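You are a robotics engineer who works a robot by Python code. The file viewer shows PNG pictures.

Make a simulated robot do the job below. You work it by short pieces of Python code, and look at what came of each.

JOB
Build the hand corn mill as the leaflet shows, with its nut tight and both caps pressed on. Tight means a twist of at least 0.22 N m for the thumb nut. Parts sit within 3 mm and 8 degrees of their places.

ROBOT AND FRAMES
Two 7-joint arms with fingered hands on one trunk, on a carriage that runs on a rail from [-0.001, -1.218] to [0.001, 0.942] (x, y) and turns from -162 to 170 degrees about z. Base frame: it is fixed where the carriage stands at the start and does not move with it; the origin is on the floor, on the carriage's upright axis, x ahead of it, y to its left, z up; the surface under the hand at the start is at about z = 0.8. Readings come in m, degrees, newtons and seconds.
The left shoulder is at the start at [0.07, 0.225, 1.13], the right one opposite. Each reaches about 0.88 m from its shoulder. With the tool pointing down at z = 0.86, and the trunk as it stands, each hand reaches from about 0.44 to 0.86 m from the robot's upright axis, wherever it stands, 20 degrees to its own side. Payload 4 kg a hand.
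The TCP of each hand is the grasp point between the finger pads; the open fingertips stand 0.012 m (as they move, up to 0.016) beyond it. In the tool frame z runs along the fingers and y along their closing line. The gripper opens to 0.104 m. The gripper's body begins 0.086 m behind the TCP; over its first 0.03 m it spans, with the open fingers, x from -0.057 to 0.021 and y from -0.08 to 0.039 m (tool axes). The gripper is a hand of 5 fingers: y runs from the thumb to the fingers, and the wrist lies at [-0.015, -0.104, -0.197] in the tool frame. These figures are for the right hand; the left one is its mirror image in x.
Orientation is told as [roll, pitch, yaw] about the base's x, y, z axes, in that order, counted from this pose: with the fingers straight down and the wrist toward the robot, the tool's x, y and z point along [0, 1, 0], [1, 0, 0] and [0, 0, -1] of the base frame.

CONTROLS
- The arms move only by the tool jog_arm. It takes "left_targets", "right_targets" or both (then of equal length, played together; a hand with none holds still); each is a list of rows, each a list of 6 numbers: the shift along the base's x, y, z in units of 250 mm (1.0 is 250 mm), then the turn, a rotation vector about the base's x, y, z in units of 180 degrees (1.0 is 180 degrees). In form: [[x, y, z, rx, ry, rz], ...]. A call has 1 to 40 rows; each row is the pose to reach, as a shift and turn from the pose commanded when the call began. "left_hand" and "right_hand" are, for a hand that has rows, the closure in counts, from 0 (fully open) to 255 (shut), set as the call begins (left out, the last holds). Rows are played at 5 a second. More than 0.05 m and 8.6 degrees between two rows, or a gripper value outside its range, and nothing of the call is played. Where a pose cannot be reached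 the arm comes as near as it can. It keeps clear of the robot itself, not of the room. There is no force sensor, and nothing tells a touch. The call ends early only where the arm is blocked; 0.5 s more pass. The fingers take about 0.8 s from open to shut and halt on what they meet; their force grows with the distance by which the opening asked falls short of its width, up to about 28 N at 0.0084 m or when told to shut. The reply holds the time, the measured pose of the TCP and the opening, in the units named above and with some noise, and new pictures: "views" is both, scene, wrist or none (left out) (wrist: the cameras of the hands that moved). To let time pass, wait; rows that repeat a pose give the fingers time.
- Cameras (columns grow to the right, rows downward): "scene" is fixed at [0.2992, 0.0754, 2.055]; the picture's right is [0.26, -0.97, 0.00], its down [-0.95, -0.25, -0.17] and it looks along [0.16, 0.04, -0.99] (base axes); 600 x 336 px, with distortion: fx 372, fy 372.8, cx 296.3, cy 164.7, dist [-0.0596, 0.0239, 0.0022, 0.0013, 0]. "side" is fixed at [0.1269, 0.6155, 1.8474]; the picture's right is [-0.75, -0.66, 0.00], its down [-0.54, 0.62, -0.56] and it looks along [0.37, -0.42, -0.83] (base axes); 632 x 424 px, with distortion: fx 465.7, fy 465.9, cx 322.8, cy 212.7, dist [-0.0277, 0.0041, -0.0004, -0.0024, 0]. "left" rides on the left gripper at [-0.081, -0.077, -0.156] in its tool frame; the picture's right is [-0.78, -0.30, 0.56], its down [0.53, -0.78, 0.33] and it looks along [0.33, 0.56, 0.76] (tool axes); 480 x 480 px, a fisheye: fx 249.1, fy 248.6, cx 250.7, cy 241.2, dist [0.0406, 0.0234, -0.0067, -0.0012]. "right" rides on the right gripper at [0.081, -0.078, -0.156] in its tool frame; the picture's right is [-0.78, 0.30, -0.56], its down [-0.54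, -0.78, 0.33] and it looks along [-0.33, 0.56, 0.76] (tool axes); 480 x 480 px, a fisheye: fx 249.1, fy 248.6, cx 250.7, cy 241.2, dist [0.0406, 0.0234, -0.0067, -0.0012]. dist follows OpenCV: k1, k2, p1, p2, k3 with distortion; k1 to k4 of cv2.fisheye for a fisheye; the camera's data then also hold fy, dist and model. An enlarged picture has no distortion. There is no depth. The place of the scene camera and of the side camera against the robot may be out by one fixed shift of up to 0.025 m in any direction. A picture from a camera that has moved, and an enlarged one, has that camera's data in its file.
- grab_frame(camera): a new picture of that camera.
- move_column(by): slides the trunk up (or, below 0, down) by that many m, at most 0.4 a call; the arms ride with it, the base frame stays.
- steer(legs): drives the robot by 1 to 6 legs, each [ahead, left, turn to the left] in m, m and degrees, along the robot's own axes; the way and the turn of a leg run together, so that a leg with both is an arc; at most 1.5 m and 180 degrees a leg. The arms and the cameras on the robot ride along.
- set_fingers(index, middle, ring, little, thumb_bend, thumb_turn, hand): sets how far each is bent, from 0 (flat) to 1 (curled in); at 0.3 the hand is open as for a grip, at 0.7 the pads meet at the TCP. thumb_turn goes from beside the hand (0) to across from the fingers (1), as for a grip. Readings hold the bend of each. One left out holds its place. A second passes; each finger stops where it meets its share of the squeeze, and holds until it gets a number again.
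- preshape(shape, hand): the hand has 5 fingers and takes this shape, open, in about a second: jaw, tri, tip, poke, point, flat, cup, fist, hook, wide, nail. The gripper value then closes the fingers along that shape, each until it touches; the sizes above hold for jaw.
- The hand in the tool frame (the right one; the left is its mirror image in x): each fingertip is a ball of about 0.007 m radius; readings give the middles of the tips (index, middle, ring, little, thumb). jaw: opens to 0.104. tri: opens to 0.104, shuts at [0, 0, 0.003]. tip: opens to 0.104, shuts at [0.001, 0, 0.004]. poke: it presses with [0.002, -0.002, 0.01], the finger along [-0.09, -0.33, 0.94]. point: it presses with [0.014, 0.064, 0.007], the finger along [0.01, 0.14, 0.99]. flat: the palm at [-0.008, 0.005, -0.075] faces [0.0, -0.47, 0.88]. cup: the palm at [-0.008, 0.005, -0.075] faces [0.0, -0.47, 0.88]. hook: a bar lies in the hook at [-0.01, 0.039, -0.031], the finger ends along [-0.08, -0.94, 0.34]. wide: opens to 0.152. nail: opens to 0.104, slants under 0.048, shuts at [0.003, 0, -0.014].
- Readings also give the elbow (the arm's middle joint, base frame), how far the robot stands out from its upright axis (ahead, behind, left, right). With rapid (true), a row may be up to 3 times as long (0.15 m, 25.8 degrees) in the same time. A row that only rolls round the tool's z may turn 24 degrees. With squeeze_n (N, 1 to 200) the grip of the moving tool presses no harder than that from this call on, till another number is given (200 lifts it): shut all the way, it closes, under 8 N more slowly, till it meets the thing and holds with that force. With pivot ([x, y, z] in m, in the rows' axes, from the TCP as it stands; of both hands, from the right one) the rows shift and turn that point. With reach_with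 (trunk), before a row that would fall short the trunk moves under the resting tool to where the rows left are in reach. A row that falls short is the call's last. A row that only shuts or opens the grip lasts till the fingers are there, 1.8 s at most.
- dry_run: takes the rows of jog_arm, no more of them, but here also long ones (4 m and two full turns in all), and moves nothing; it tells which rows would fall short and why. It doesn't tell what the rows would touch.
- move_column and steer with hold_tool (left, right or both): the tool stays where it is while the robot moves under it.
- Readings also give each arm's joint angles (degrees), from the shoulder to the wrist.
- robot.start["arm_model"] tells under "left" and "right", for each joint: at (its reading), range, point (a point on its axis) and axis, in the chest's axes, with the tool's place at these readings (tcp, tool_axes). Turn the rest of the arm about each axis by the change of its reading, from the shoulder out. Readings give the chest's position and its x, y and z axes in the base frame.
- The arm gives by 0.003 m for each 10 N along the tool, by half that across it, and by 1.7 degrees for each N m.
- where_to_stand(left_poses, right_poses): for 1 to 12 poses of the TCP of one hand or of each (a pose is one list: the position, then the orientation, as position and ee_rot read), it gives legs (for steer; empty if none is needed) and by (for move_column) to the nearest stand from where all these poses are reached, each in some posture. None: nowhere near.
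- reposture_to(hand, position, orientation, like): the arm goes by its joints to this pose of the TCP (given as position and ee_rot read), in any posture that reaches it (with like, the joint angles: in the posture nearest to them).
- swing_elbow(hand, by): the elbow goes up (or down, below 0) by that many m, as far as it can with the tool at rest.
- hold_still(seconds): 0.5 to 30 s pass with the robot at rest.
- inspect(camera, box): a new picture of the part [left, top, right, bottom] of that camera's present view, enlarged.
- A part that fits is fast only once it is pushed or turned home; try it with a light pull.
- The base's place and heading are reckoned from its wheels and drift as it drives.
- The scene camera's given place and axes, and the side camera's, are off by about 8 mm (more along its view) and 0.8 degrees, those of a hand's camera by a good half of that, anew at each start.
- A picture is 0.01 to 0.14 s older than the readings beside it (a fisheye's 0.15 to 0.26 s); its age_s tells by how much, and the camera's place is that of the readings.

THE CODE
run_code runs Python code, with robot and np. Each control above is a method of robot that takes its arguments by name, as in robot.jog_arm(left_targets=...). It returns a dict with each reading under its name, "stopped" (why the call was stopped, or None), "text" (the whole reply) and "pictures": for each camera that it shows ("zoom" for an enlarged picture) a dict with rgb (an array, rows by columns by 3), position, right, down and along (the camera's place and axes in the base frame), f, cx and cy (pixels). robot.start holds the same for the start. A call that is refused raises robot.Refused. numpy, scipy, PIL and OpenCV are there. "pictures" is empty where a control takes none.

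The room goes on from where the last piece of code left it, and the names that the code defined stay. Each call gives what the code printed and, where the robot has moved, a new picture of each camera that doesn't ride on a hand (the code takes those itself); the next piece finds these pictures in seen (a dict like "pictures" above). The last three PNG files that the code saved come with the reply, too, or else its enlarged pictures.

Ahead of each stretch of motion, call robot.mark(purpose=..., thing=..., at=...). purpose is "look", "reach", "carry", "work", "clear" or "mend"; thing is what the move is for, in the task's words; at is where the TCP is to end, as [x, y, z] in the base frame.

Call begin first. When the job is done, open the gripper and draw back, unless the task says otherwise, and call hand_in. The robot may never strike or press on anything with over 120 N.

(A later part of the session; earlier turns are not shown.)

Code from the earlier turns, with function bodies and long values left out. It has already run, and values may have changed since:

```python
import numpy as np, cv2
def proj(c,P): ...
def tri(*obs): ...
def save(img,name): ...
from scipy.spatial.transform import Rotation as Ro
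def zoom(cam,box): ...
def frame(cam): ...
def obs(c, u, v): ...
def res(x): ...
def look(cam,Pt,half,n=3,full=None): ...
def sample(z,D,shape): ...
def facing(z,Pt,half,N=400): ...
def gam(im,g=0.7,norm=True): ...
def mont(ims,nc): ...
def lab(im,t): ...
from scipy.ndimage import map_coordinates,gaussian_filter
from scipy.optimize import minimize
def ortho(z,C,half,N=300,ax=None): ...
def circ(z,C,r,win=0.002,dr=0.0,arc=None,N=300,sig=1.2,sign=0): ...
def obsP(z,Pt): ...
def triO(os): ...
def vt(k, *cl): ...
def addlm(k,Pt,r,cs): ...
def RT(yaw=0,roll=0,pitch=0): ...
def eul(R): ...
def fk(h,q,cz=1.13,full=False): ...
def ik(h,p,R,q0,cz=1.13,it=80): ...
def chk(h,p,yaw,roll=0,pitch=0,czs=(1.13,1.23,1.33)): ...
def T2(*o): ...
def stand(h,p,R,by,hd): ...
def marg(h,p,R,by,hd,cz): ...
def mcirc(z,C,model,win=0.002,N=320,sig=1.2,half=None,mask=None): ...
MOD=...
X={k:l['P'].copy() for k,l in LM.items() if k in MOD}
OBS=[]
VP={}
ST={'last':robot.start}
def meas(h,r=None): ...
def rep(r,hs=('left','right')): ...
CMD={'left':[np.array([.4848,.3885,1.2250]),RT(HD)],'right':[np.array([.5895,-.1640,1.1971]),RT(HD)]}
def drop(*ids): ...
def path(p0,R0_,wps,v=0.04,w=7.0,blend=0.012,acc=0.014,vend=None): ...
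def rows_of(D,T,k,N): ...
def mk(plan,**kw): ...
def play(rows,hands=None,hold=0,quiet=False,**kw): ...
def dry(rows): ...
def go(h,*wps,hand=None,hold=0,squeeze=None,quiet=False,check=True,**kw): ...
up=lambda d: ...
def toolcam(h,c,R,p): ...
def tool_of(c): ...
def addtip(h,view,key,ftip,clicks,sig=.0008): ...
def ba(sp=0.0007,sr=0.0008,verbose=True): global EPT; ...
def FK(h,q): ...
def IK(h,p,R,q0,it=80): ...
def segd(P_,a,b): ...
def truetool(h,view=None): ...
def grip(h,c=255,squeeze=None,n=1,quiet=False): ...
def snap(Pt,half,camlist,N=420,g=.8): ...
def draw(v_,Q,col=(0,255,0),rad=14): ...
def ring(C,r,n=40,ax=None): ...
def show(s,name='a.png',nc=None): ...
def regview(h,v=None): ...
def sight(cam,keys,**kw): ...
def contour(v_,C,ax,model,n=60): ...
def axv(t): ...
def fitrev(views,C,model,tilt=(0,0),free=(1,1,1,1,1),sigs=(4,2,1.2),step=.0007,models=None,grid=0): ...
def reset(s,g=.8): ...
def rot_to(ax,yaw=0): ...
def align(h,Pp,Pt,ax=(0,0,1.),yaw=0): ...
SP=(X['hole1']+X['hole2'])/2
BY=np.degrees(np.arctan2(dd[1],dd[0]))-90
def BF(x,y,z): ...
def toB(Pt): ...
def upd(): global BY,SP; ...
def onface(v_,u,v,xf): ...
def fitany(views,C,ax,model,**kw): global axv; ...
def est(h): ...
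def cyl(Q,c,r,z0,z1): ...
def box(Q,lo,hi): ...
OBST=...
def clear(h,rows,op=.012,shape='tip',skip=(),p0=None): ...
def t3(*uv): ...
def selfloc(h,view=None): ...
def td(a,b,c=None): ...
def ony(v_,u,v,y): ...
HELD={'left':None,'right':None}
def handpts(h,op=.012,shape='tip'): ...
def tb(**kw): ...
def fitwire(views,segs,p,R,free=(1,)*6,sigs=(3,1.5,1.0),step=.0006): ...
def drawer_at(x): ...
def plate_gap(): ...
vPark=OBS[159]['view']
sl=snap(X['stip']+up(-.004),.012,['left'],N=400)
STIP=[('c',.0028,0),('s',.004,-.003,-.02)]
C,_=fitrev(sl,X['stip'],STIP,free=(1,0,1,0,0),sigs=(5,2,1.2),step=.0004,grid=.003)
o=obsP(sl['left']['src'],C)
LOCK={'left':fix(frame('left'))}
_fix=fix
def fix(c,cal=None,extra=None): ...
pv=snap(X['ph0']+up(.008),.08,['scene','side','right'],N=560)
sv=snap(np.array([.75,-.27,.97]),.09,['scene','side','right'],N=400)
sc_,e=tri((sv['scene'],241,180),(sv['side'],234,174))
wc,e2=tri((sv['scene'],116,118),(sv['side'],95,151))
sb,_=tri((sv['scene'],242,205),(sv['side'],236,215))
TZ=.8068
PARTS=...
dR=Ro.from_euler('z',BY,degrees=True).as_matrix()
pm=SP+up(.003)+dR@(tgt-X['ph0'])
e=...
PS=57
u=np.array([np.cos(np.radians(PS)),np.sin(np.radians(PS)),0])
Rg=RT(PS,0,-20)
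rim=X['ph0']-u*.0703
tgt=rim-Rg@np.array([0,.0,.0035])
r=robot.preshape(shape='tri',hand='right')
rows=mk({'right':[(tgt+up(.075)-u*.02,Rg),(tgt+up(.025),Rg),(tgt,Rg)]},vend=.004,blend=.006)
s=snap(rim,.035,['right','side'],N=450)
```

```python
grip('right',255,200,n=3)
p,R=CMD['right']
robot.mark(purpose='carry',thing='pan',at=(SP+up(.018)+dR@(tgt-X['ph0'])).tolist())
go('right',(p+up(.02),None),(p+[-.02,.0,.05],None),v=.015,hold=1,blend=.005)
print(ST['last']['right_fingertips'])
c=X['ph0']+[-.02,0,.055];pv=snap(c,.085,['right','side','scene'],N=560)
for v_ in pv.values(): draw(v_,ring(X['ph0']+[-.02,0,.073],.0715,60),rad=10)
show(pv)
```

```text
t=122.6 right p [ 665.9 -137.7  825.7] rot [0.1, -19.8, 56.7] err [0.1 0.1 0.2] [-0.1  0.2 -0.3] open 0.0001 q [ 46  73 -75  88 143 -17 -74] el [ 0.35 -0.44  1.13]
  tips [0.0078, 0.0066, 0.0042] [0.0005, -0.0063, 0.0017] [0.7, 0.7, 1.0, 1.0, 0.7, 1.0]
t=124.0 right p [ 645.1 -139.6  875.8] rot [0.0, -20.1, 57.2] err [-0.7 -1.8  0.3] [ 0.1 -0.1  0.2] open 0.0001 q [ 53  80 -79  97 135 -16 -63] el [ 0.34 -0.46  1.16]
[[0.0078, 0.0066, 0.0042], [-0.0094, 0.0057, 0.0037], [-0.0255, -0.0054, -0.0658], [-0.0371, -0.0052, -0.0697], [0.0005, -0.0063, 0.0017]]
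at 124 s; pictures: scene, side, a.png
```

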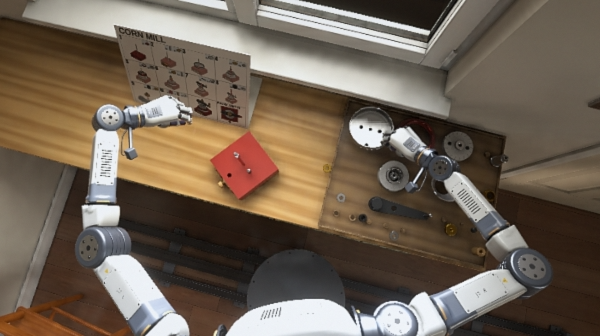

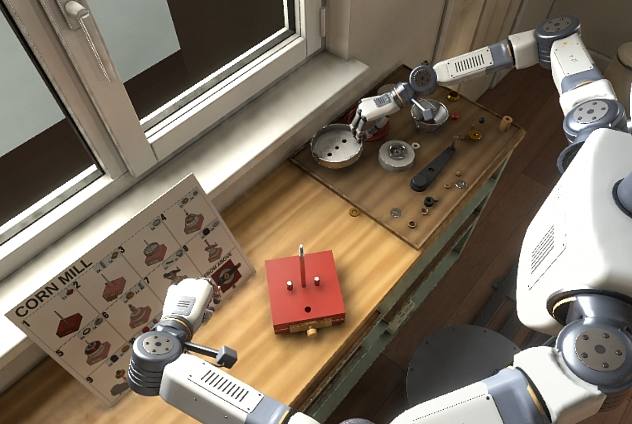

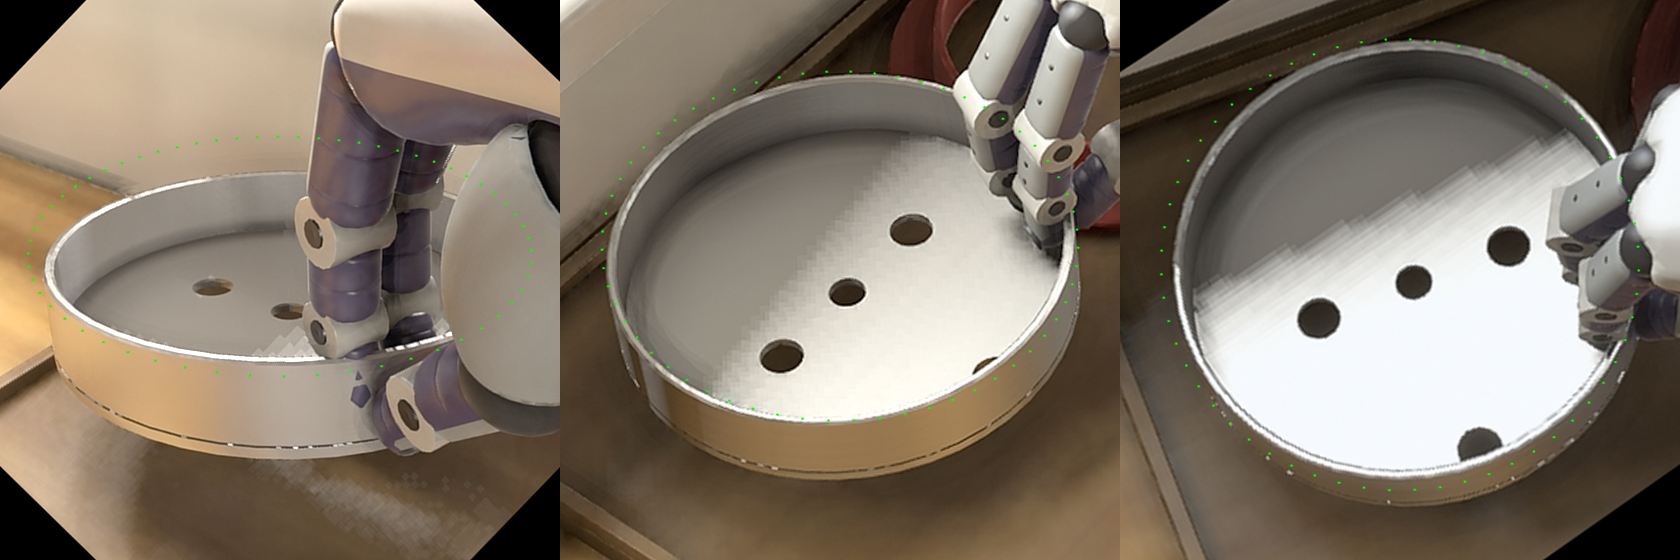

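```python
def segs_circle(c,r,n=24,vs=None,a0=0,a1=360):
    t=np.radians(np.linspace(a0,a1,n+1));Q=np.array(c)+r*np.c_[np.cos(t),np.sin(t),0*t];return Q,np.c_[-np.sin(t),np.cos(t),0*t],vs
def segs_line(a,b,vs=None,n=12):
    a=np.array(a,float);b=np.array(b,float);return np.linspace(a,b,n),np.tile((b-a)/np.linalg.norm(b-a),(n,1)),vs
def fitbody(views,curves,p,R,free=(1,)*6,sigs=(3,1.5,1.0),step=.0006,L=.05,grid=0):
    x=np.zeros(6);fr=np.array(free,bool);sc_=np.array([step]*3+[step/L]*3)
    PT={k:(np.vstack([c[0] for c in curves if c[2] is None or k in c[2]]),np.vstack([c[1] for c in curves if c[2] is None or k in c[2]])) for k in views}
    for it,sig in enumerate(sigs):
        G={}
        for k,v_ in views.items():
            g=np.sqrt(v_['rgb'].astype(float)+4);G[k]=([gaussian_filter(g[...,i],sig,order=(0,1))*sig for i in range(3)],[gaussian_filter(g[...,i],sig,order=(1,0))*sig for i in range(3)])
        def score(y):
            xx=x.copy();xx[fr]+=y*sc_[fr];RR=Ro.from_rotvec(xx[3:]).as_matrix()@R;tot=0
            for k,v_ in views.items():
                Q=p+xx[:3]+PT[k][0]@RR.T;T=PT[k][1]@RR.T;gx,gy=G[k];uv=proj(v_,Q);tt=proj(v_,Q+T*1e-4)-uv;tt/=np.linalg.norm(tt,axis=1,keepdims=True)+1e-12
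                m=np.stack([map_coordinates(gx[i],uv.T[::-1],order=1)*tt[:,1]-map_coordinates(gy[i],uv.T[::-1],order=1)*tt[:,0] for i in range(3)])
                tot+=np.sqrt(np.sqrt((m**2).sum(0))+.03).mean()
            return -tot
        nf=fr.sum();y0=np.zeros(nf)
        if grid and it==0:
            cand=np.vstack([y0,np.random.default_rng(1).uniform(-1,1,(800,nf))*grid/step*np.array([1,1,1,.5,.5,.5])[fr]]);y0=cand[np.argmin([score(c) for c in cand])]
        for rep_ in range(2):
            y0=minimize(score,y0,method='Nelder-Mead',options=dict(initial_simplex=np.vstack([y0,y0+np.eye(nf)*sig/3]),xatol=.02,fatol=1e-4,maxfev=600)).x
        x[fr]+=y0*sc_[fr]
    RR=Ro.from_rotvec(x[3:]).as_matrix()@R
    for k,v_ in views.items(): draw(v_,p+x[:3]+PT[k][0]@RR.T,rad=11)
    return p+x[:3],RR
def tw(s_,**kw): return tri(*[(s_[k],*v) for k,v in kw.items()])
h0,_=tw(pv,side=(287,292),scene=(293,282));h1,_=tw(pv,side=(222,356),scene=(198,317),right=(212,287));h2,_=tw(pv,side=(351,230),scene=(388,246));print(h0,h1,h2)
PANC=[segs_circle((0,0,0),.0055,16),segs_circle((0,.031,0),.0067,20),segs_circle((0,-.031,0),.0067,20),segs_circle((0,0,.023),.0714,60),segs_circle((0,0,.023),.0692,60)]
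ey=(h1-h2)/np.linalg.norm(h1-h2);Rin=Ro.from_rotvec(np.radians(7)*np.cross([0,0,1],u)).as_matrix()
reset(pv);pP,RP=fitbody(pv,PANC,h0,Rin,sigs=(5,2.5,1.2));print(pP,Ro.from_matrix(RP).as_euler('xyz',degrees=True),np.degrees(np.arccos(RP[2,2])));show(pv)
```

```text
[ 0.6858 -0.0828  0.8539] [ 0.6856 -0.0512  0.8524] [ 0.6853 -0.1139  0.8561]
[ 0.6856 -0.0828  0.8539] [-4.5422  4.936  -1.7469] 6.704111941740223
at 124 s; pictures: a.png
```

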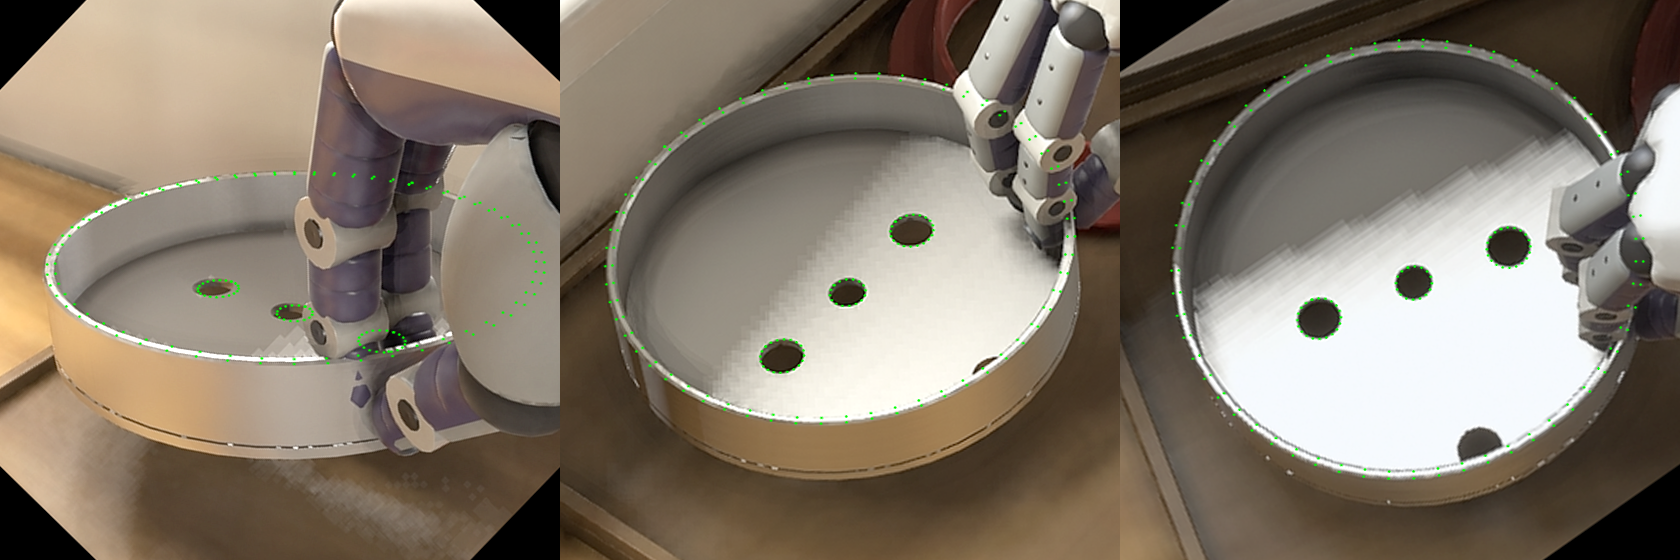

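```python
def place(h,pP,RP,pT,RT_):
    p,R=CMD[h];D=RT_@RP.T;return np.array(pT)+D@(p-pP),D@R
RB=Ro.from_euler('z',BY,degrees=True).as_matrix()
def held(h,Q):
    p,R=CMD[h];HELD[h]=np.c_[(Q-p)@R,np.zeros(len(Q))]
held('right',pP+np.vstack([ring([0,0,z],r_,24) for z,r_ in((-.003,.072),(.023,.072),(-.003,.05),(-.003,.03),(-.003,.015))])@RP.T)
del OBST['p_pan']
Rz=lambda a:Ro.from_euler('z',a,degrees=True).as_matrix()
wps=[place('right',pP,RP,[.62,-.06,.90],Rz(-5)),place('right',pP,RP,[.52,.10,1.05],Rz(-22)),place('right',pP,RP,X['stip']+[.005,-.08,.035],Rz(BY+3)),place('right',pP,RP,X['stip']+up(.012),RB)]
rows=mk({'right':wps},v=.035,vend=.004);clear('right',rows,.003,'tri');assert dry(rows)
play(rows,hold=1)
pv=snap(X['stip']+up(.015),.08,['left','side','scene'],N=600)
pP,RP=fitbody({k:pv[k] for k in('side','scene')},PANC,X['stip']+up(.012),RB,sigs=(6,3,1.2))
draw(pv['left'],pP+np.vstack([c[0] for c in PANC])@RP.T,rad=10);draw(pv['left'],ring(X['stip'],.0028,10),(255,0,0))
print((pP-X['stip'])*1e3,Ro.from_matrix(RB.T@RP).as_euler('xyz',degrees=True));show(pv)
```

```text
clear mm: {'spindle': (10, 19.0, [11, 58, 47]), 'tray': (35, 0.0, [-20, 118, 78]), 'p_ring': (35, 0.0, [-56, 10, 26])} rows 20
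right hand would fall short: row 9, 10, 11, 12, 13, 14, 15, 16, 17, 18 (row 9: joint 4 at its end (1 is at the shoulder); short by 0.032 m and 2.0 degrees; another posture of the arm reaches the last pose; with reach_with the robot looks for a place from which the rows are in reach)
right fingertips at the last pose, as now bent (base frame): [[0.405, 0.28, 1.065], [0.411, 0.264, 1.065], [0.378, 0.237, 1.123], [0.38, 0.225, 1.128], [0.397, 0.269, 1.062]]
Traceback (most recent call last):
  File "code83", line 11, in <module>
    rows=mk({'right':wps},v=.035,vend=.004);clear('right',rows,.003,'tri');assert dry(rows)
                                                                                  ~~~^^^^^^
AssertionError
at 124 s; pictures: scene, side
```

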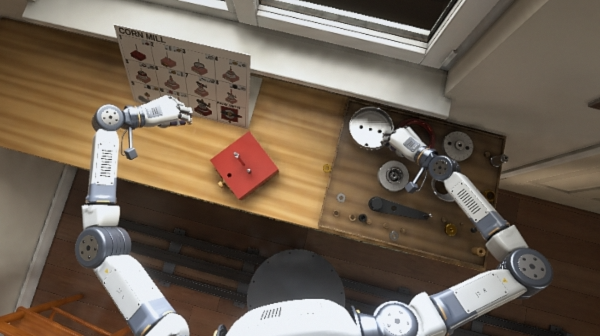

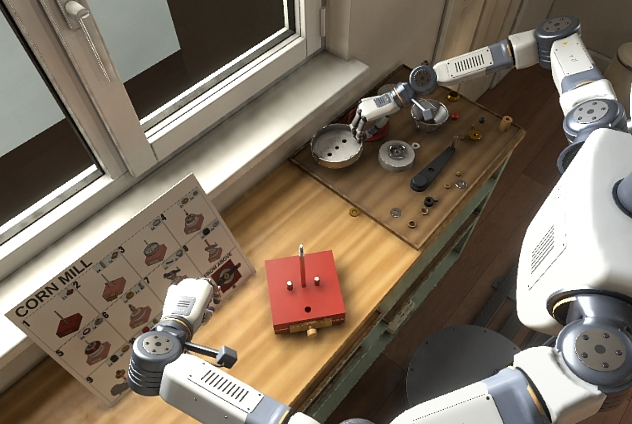

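```python
wps=[place('right',pP,RP,[.645,-.04,.90],Rz(-3)),place('right',pP,RP,[.62,.13,1.02],Rz(-14)),place('right',pP,RP,X['stip']+[.07,-.045,.04],Rz(BY+8)),place('right',pP,RP,X['stip']+up(.012),RB)]
rows=mk({'right':wps},v=.035,vend=.004);clear('right',rows,.003,'tri');assert dry(rows)
play(rows,hold=1)
def panfit(c0,R0_=None,cams_=('side','scene')):
    pv=snap(c0+up(.005),.08,['left','side','scene'],N=600)
    pP,RP=fitbody({k:pv[k] for k in cams_},PANC,c0,RB if R0_ is None else R0_,sigs=(6,3,1.2))
    if 'left' not in cams_: draw(pv['left'],pP+np.vstack([c[0] for c in PANC])@RP.T,rad=10)
    draw(pv['left'],ring(X['stip'],.0028,10),(255,0,0))
    print((pP-SP)*1e3,Ro.from_matrix(RB.T@RP).as_euler('xyz',degrees=True));show(pv);return pP,RP
pP,RP=panfit(X['stip']+up(.012));print((X['stip']-SP)*1e3)
```

```text
clear mm: {'spindle': (11, 19.0, [9, 48, 42]), 'sill': (29, 3.75, [-65, 99, 41]), 'tray': (35, 0.0, [-20, 118, 78]), 'p_ring': (35, 0.0, [-56, 10, 26])} rows 20
t=129.6 right p [ 402.1  268.1 1067.2] rot [-1.8, -26.3, 21.0] err [ 1.2 -2.1  1.2] [0.2 0.2 0. ] open 0.0001 q [  88    0  -90  115   27 -115  101] el [ 0.46 -0.03  1.19]
[  2.0679  -1.4891 192.1913] [-1.2691  0.3905 -2.0522]
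[ -0.169   -0.4136 179.156 ]
at 130 s; pictures: scene, side, a.png
```

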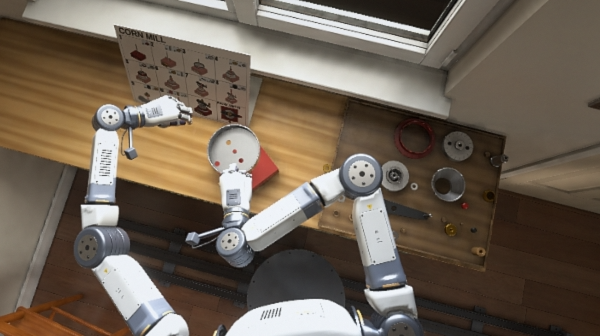

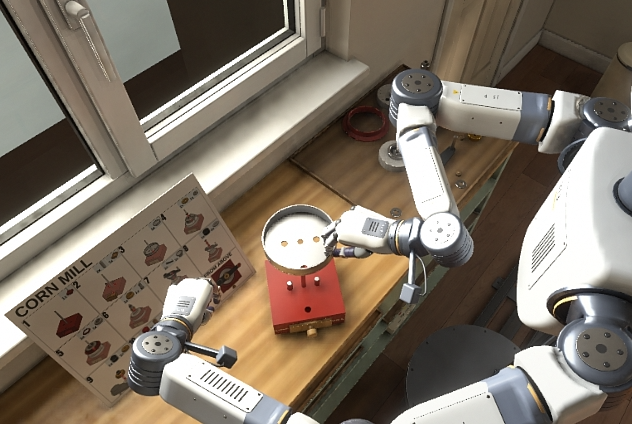

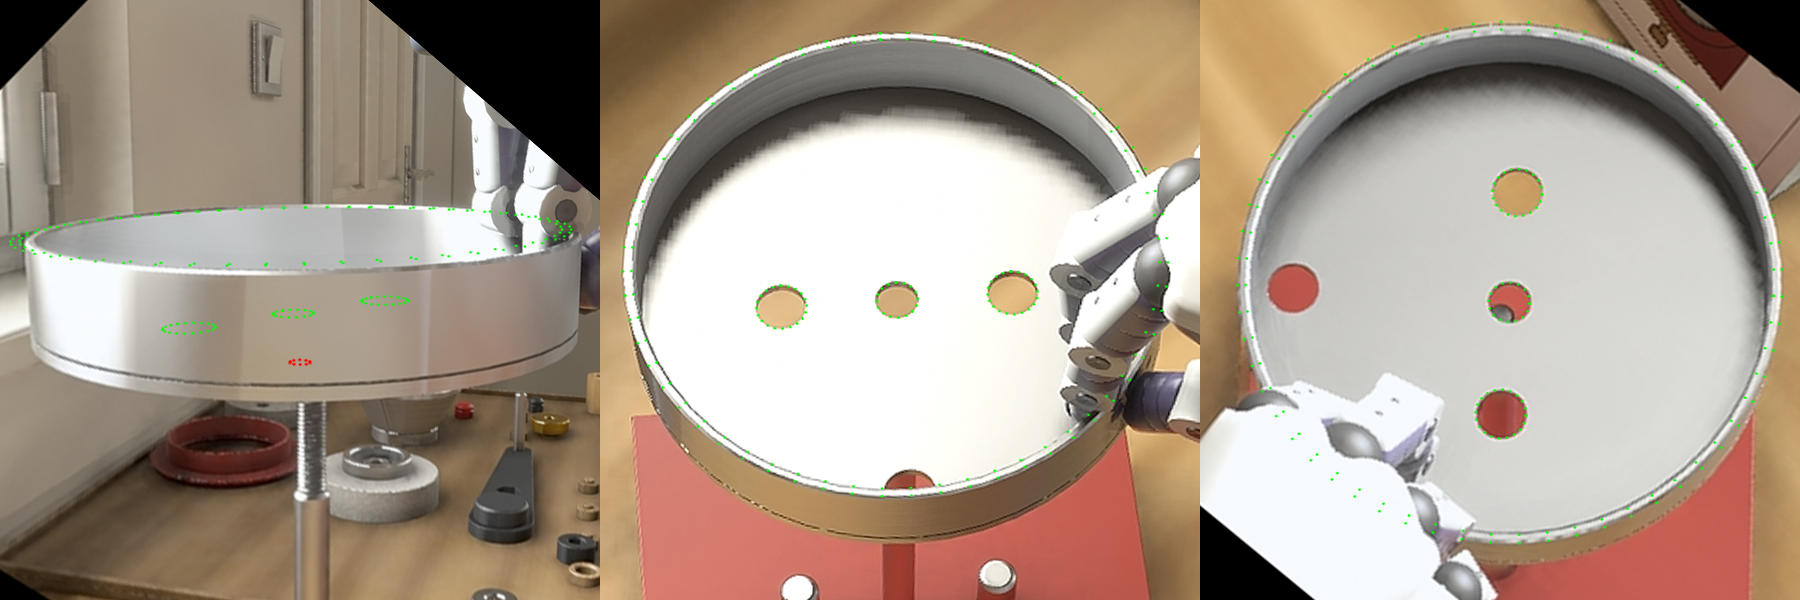

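```python
def place(h,pP,RP,pT,RT_,true=None):
    p,R=true or CMD[h];D=RT_@RP.T;return np.array(pT)+D@(p-pP),D@R
e_=est('right');print((np.array(e_[2])-CMD['right'][0])*1e3)
T0=(e_[0],CMD['right'][1])
a=place('right',pP,RP,X['stip']+up(.0045),RB,T0)
print(dry(mk({'right':[a,(a[0]+up(-.182),None)]},v=.01)))
go('right',a,v=.005,w=2,hold=4)
e_=est('right');print((np.array(e_[2])-CMD['right'][0])*1e3)
pP,RP=panfit(X['stip']+up(.0045));print('left err',(est('left')[0]-CMD['left'][0])*1e3,ST['last']['chest position'])
```

```text
[[ 0.9032 -1.5989  1.1558]
 [ 1.2009 -2.0911  1.1645]
 [-0.073  -0.6013  0.5709]]
True
t=130.8 right p [ 401.7  266.5 1055.9] rot [-2.1, -28.0, 23.2] err [ 1.8 -0.7 -1. ] [-0.2 -0.4  0. ] open 0.0001 q [  90    1  -95  117   28 -112  104] el [ 0.46 -0.04  1.21]
[[ 1.9052 -0.957   1.476 ]
 [ 1.8179 -0.7348 -0.9641]
 [ 1.6168 -0.8361 -0.709 ]]
[  2.0644  -2.084  183.8055] [ 0.9332 -0.7214  0.4833]
left err [-0.8063  0.307  -1.0913] [0.0001, 0.0003, 1.2053]
at 131 s; pictures: scene, side, a.png
```

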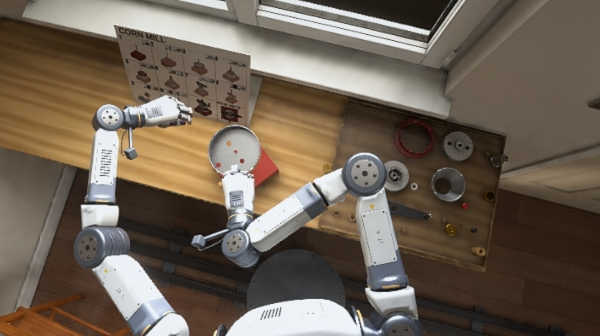

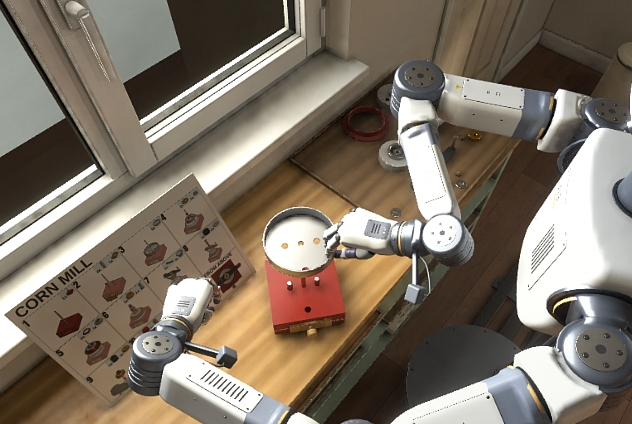

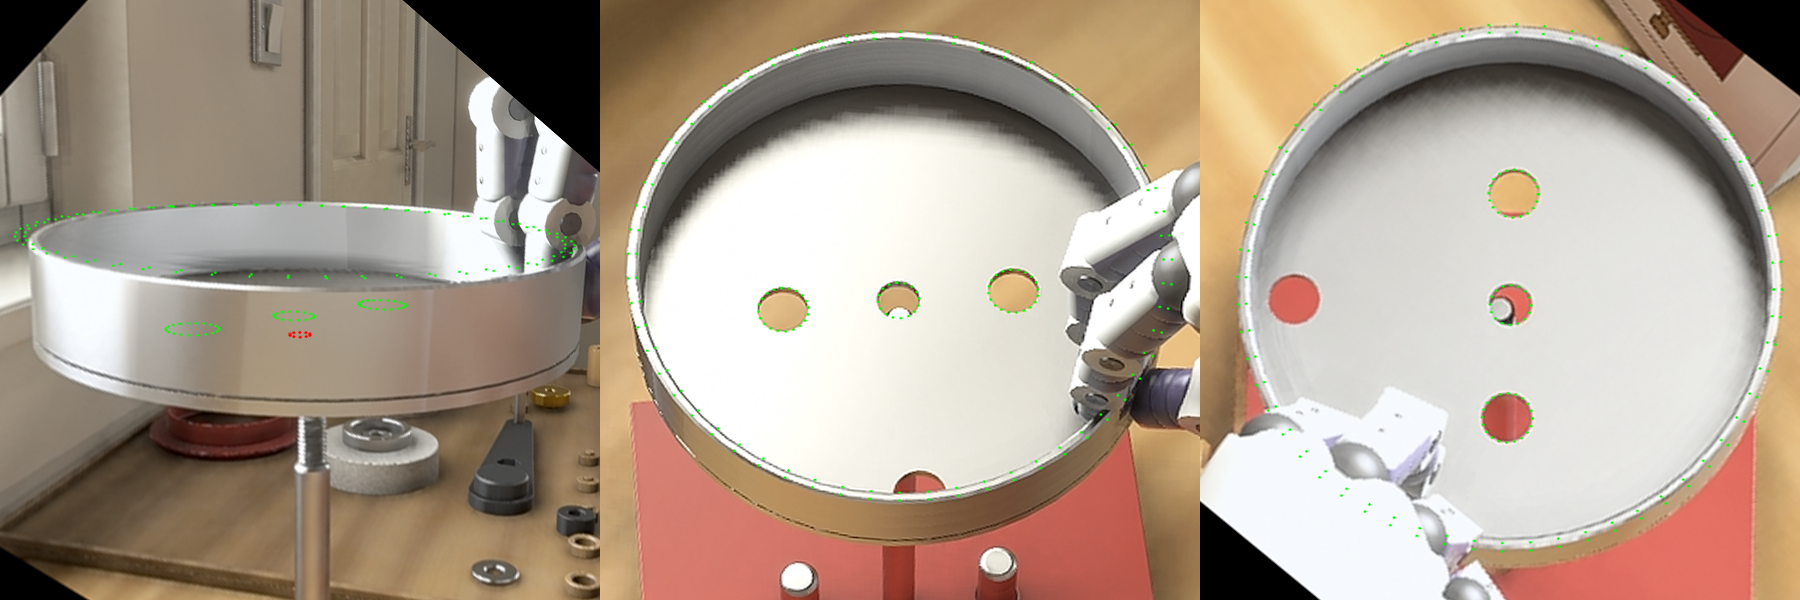

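```python
def relock(show_=False):
    LOCK.pop('left',None);F=_fix(frame('left'));LOCK['left']=F
    s_={'left':facing(look('left',SP+up(.03),.12),SP+up(.03),.125,900)};s_['left']['vis']=gam(s_['left']['rgb']).copy()
    d=SP-F['position'];d[2]=0;n=np.cross(d,[0,0,1.]);n/=np.linalg.norm(n);n=RB.T@n
    cur=[segs_line((-.08,-.07,0),(-.08,.08,0),n=40),segs_line((-.08,.08,0),(.08,.08,0),n=40),segs_line((-.08,.08,-.003),(-.08,.08,-.058),n=20),segs_line((.08,.08,-.003),(.08,.08,-.058),n=20),segs_line((-.08,.08,-.061),(.08,.08,-.061),n=10)]
    cur+=[segs_line(sg*n*.0048+up(RL0),sg*n*.0048+up(RL1),n=25) for sg in(1,-1)] if RL1>RL0 else []
    p_,R_=fitbody(s_,cur,SP,RB,free=(1,1,1,0,0,0),sigs=(4,2,1.2))
    F['position']=F['position']-(p_-SP);print('left relock',np.round((SP-p_)*1e3,2),F['position'])
    if show_: save(s_['left']['vis'],'b.png')
RL0,RL1=.04,.13
p,R=CMD['right'];d=np.array([-.0021,.0017,0])
go('right',(p+d+up(-.001),None),(p+d+up(-.025),None),v=.006,blend=.001,hold=2,check=False)
relock(True)
pP,RP=panfit(X['stip']+up(-.02));print('tip',(mcirc(look('scene',X['stip'],.01),X['stip'],MOD['stip'],.003)[0]-X['stip'])*1e3)
```

```text
t=132.4 right p [ 398.5  268.9 1032.5] rot [-1.9, -27.9, 23.2] err [ 0.7 -0.   0.6] [-0.  -0.2  0.1] open 0.0001 q [  88    0  -97  116   25 -112  106] el [ 0.46 -0.04  1.19]
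left relock [-0.28  0.26  0.26] [0.3964 0.5316 1.1007]
[ -1.9247   0.7575 158.9903] [ 0.1509 -0.5171  0.0399]
tip [-0.018  -0.0505  0.    ]
at 132 s; pictures: scene, side, b.png, a.png
```

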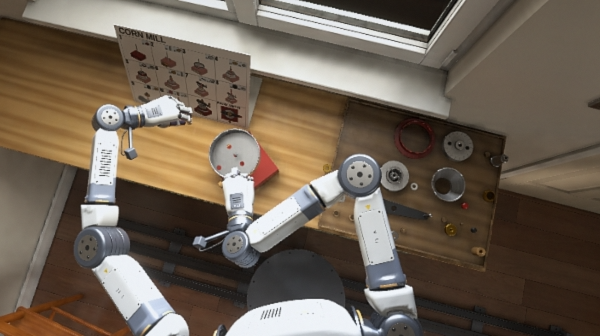

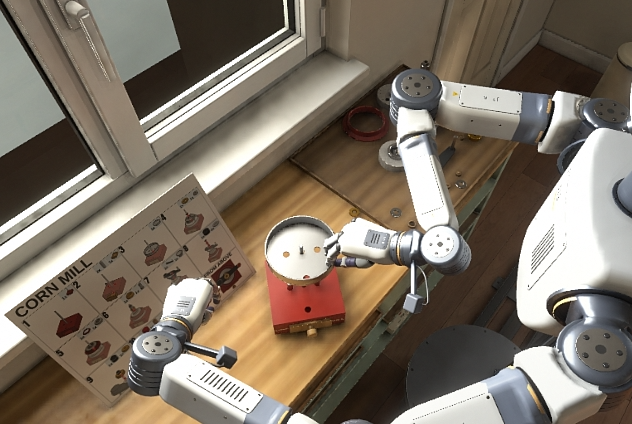

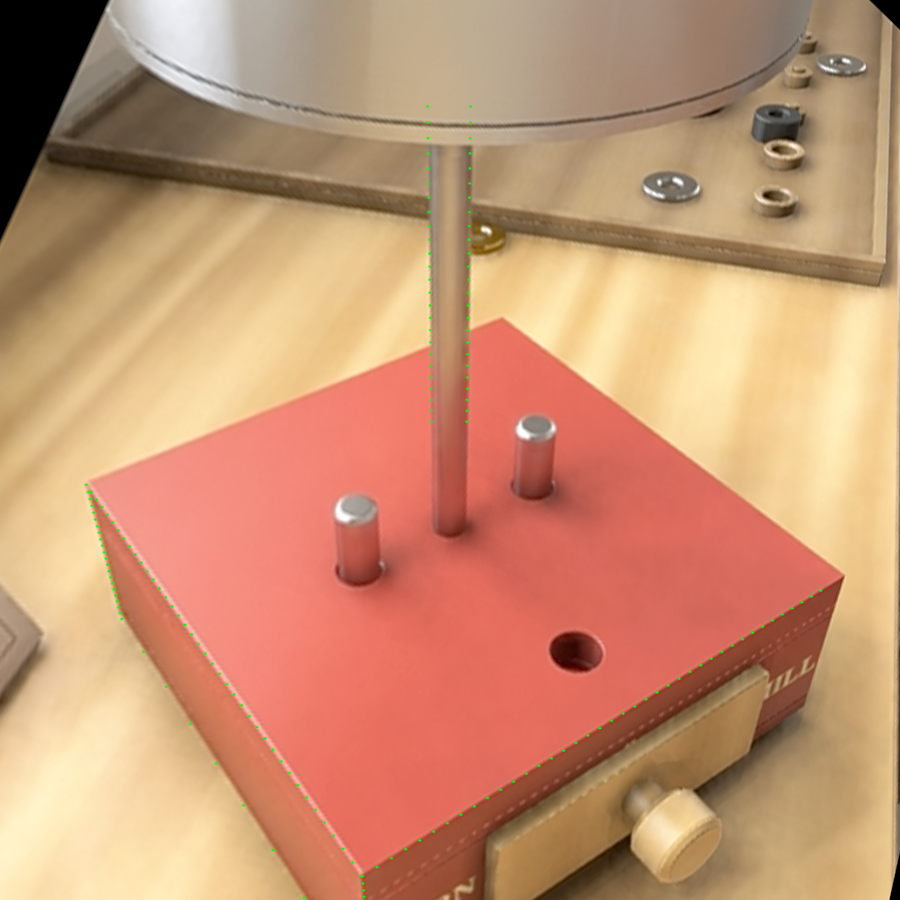

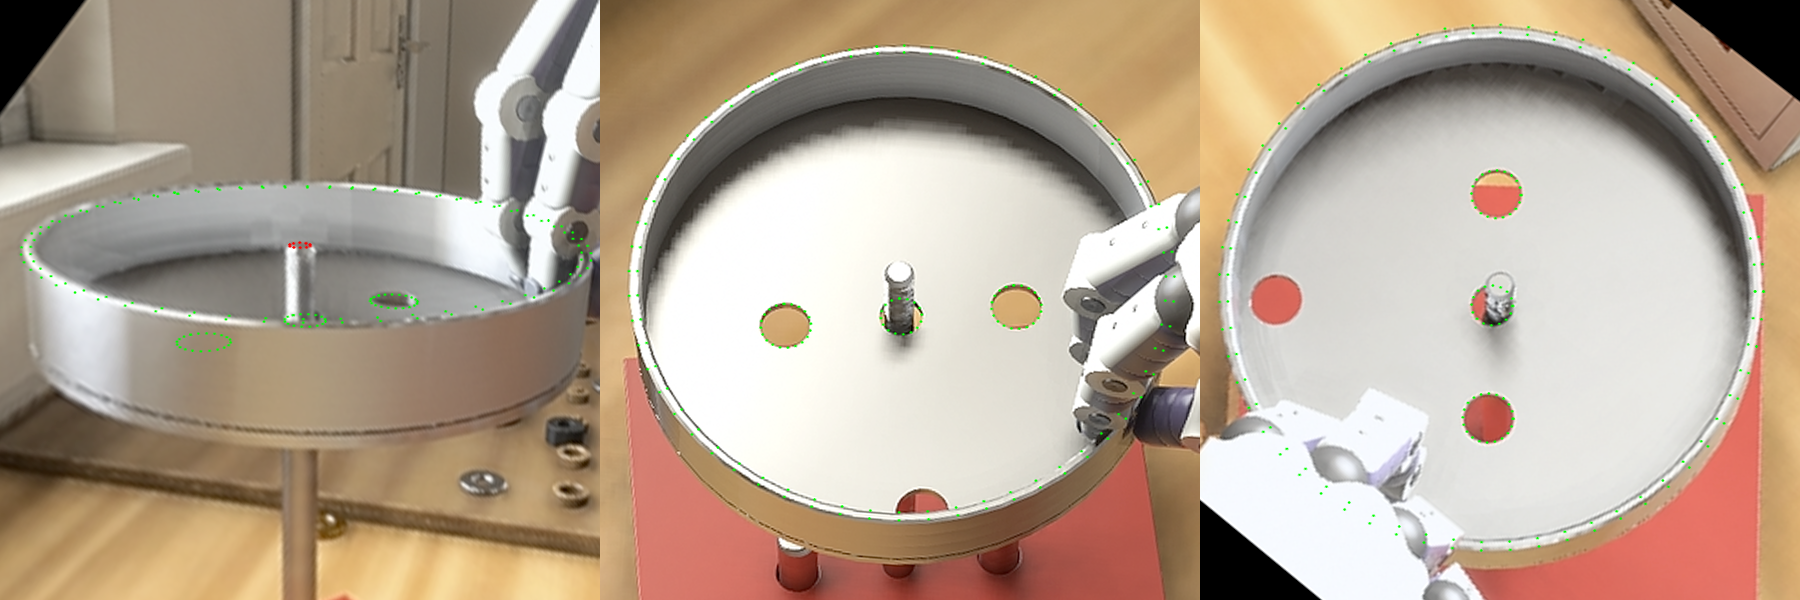

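```python
p,R=CMD['right'];d=np.array([.0015,-.0009,0])
go('right',(p+d+up(-.008),None),(p+d*1.1+up(-.126),None),v=.012,blend=.002,hold=2,vend=.004)
pP,RP=panfit(SP+up(.033))
print('tip',(mcirc(look('scene',X['stip'],.01),X['stip'],MOD['stip'],.003)[0]-X['stip'])*1e3)
```

```text
t=135.3 right p [398.8 269.1 906. ] rot [-1.9, -27.9, 23.2] err [-0.6  1.2  0.1] [-0.  -0.2  0.1] open 0.0001 q [  78   -1 -112  109   13 -105  114] el [ 0.44 -0.04  1.13]
[-0.7275  0.1598 32.0836] [ 1.686  -1.1937 -0.2994]
tip [ 0.014 -0.066  0.   ]
at 135 s; pictures: scene, side, a.png
```

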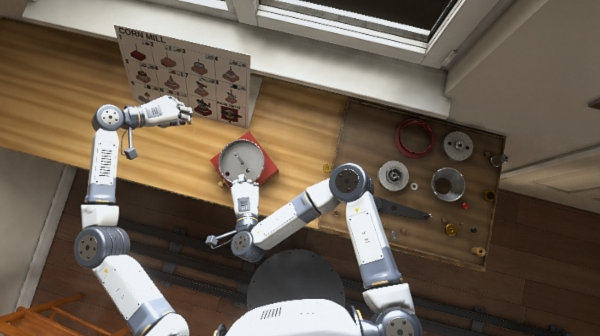

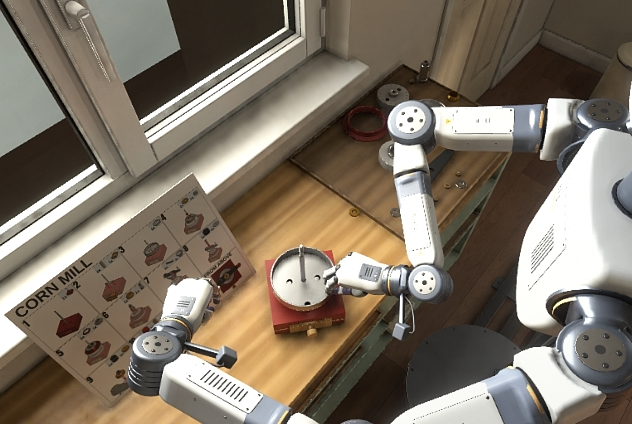

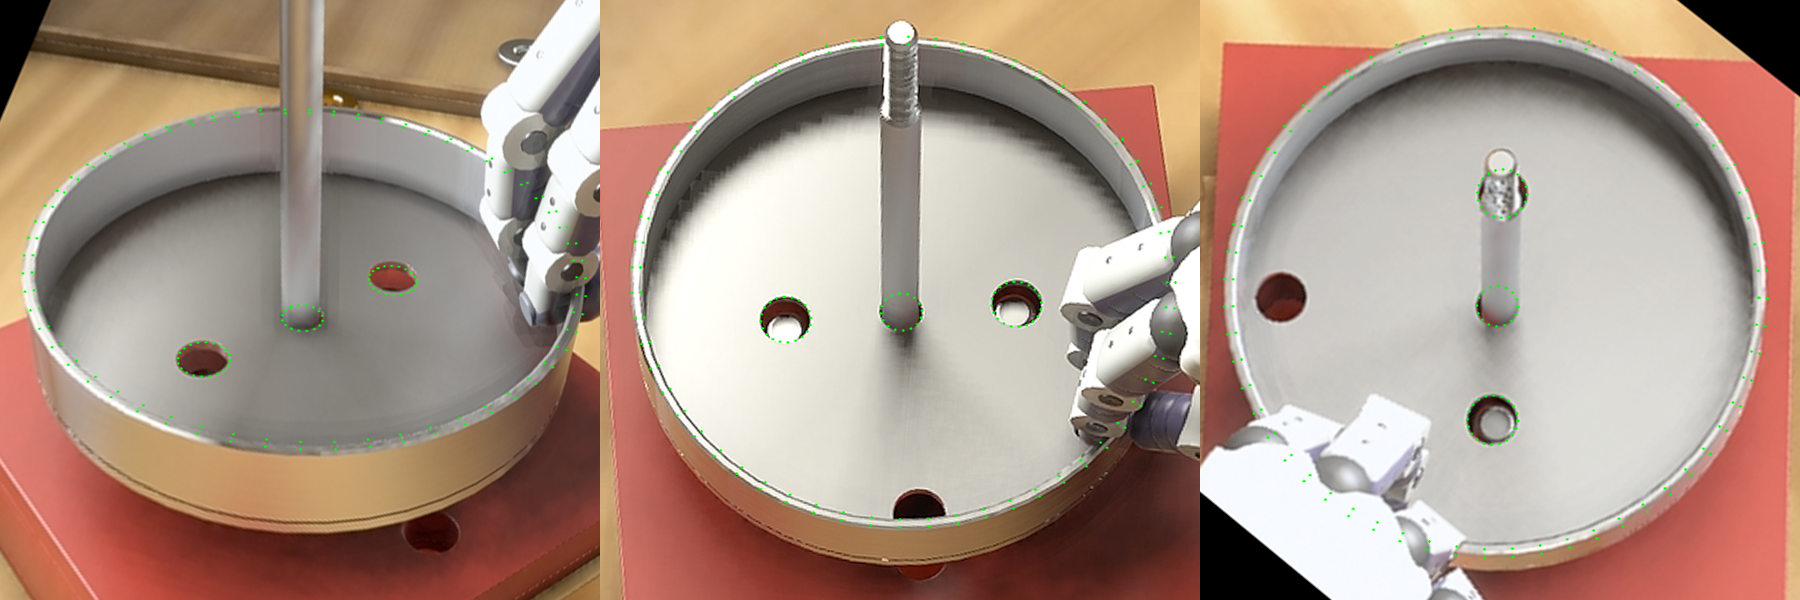

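```python
p,R=CMD['right']
go('right',(p+[.0004,-.0002,-.0275],None),v=.008,vend=.003,hold=1)
robot.mark(purpose='clear',thing='pan',at=[.62,-.33,.95])
play({'right':np.zeros((2,6))},{'right':205},quiet=True);HELD['right']=None
OBST['pan']=lambda Q:cyl(Q,SP,.072,.8,.888)
p,R=CMD['right']
rows=mk({'right':[(p+[0,0,.04],None),([.42,.20,.96],RT(22,5,-18)),([.55,-.02,.97],RT(20,15,-5)),([.64,-.33,.94],RT(20,25))]},blend=.008);clear('right',rows,.02,'tri',skip=('pan',));assert dry(rows)
play(rows,hold=2)
RL0,RL1=.06,.13;relock()
pP,RP=panfit(SP+up(.003))
```

```text
t=136.6 right p [398.9 267.4 879.1] rot [-1.9, -27.9, 23.2] err [-0.9 -0.3  0.7] [-0.  -0.2  0.1] open 0.0001 q [  73   -1 -113  106    8 -104  114] el [ 0.44 -0.04  1.1 ]
clear mm: {'base': (0, 0.0, [0, -15, 3]), 'dowel1': (17, 0.0, [-11, 19, -3])} rows 20
t=143.6 right p [ 638.6 -330.3  937.7] rot [24.7, -0.2, 20.2] err [-1.4 -0.3 -2.3] [-0.2 -0.3  0.2] open 0.0199 q [ 81  95 -98  85 130 -43 -21] el [ 0.27 -0.5   1.2 ]
left relock [-0.33  0.12  0.2 ] [0.3962 0.5313 1.1007]
[-0.3799  0.4328  2.7288] [1.8685 0.2317 0.7238]
at 144 s; pictures: scene, side, a.png
```

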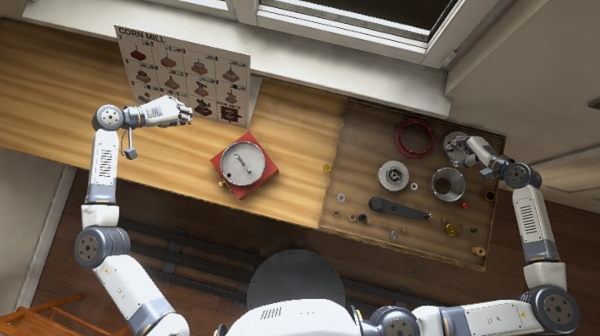

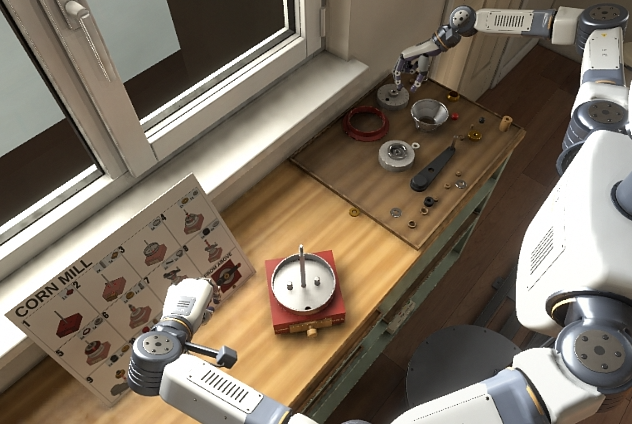

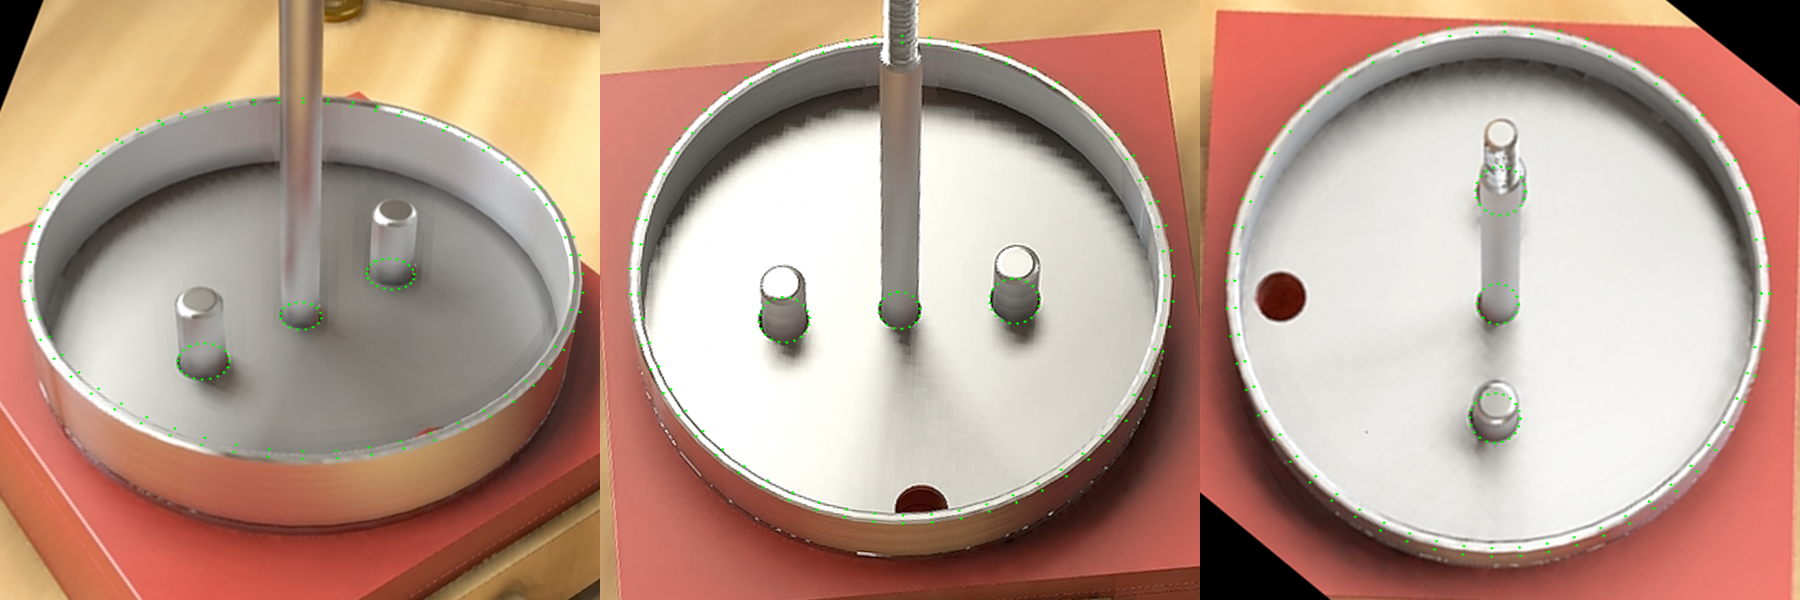

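```python
pv=snap(SP+up(.012),.08,['left','side'],N=700)
p_,R_=fitbody(pv,[segs_circle((0,0,.023),.0714,90),segs_circle((0,0,.023),.0692,90)],SP+up(.003),RB,free=(1,1,1,1,1,0),sigs=(2,1.2));print((p_-SP)*1e3,R_[:,2])
ims=sight('right','lh1 lh2 utop white');selfloc('right')
LC=(X['lh1']+X['lh2'])/2
s=snap(LC+up(.003),.03,['right','side'],N=600)
BOSS=[('c',.014,0),('c',.015,-.001,(180,100)),('c',.0069,0)]
C,_=fitrev(s,LC+up(.011),BOSS,free=(1,1,1,0,0),sigs=(3,1.5),step=.0005);print(LC,(C-LC)*1e3)
for v_ in s.values(): draw(v_,ring(LC,.015),(255,255,0))
show(s)
```

```text
[-0.303   0.4305  2.1475] [ 0.0022 -0.0109  0.9999]
right view [ 1.01 -0.48  0.37] prior [ 0.3  1.  -0.3] res {'lh2': 0.15, 'utop': 0.12, 'white': 0.12}
[ 0.7123 -0.3887  0.8284] [-0.2908  0.4892 12.6618]
at 144 s; pictures: a.png
```

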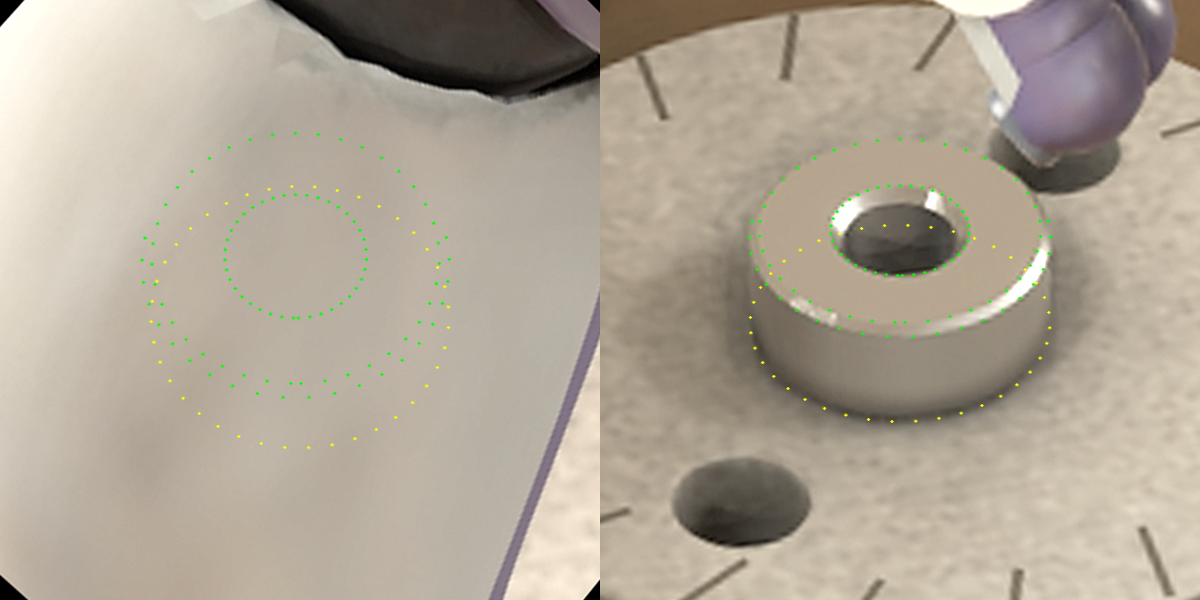

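```python
del OBST['p_lower']
PIN=np.array([0,.0005,.0035])
for ps in(10,18,25):
    Rg=RT(ps,28);tgt=LC+up(.008)-Rg@PIN;T0=(tgt,Rg)
    top=place('right',LC,np.eye(3),X['stip']+up(.032),RB,T0);bot=place('right',LC,np.eye(3),SP+up(.024),RB,T0)
    rows=mk({'right':[(tgt+up(.03),Rg),(tgt,Rg),(tgt+up(.06),Rg),([.62,-.2,.96],RT(ps-10,28)),([.57,.1,1.06],RT(ps-25,28)),top,bot]},v=.048,w=8,blend=.003)
    print(ps,len(rows['right']));clear('right',rows,.03);print(dry(rows))
```

```text
10 27
clear mm: {'spindle': (7, 22.75, [0, -20, 3]), 'base': (24, 27.0, [0, -20, 3]), 'sill': (29, 7.75, [6, 38, -37]), 'dowel1': (21, 27.0, [0, -20, 3]), 'dowel2': (21, 27.0, [0, 20, 4]), 'p_sleeve': (39, 4.0, [-37, -12, -104]), 'pan': (-2, 27.0, [0, -20, 3])} rows 27
True
18 27
clear mm: {'spindle': (7, 22.75, [0, 20, 4]), 'base': (24, 27.0, [0, -20, 3]), 'wall': (30, 5.0, [-46, 26, -80]), 'sill': (25, 7.75, [6, 38, -37]), 'dowel1': (18, 27.0, [0, -22, 0]), 'dowel2': (18, 27.0, [0, 20, 4]), 'pan': (-2, 27.0, [0, -20, 3])} rows 27
True
25 27
clear mm: {'spindle': (7, 22.75, [0, 20, 4]), 'base': (24, 27.0, [0, -20, 3]), 'wall': (22, 5.0, [-46, 26, -80]), 'sill': (23, 7.75, [6, 38, -37]), 'dowel1': (16, 27.0, [0, -22, 0]), 'dowel2': (16, 27.0, [0, 20, 4]), 'pan': (-2, 27.0, [0, -20, 3])} rows 27
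True
at 144 s; pictures: scene, side
```

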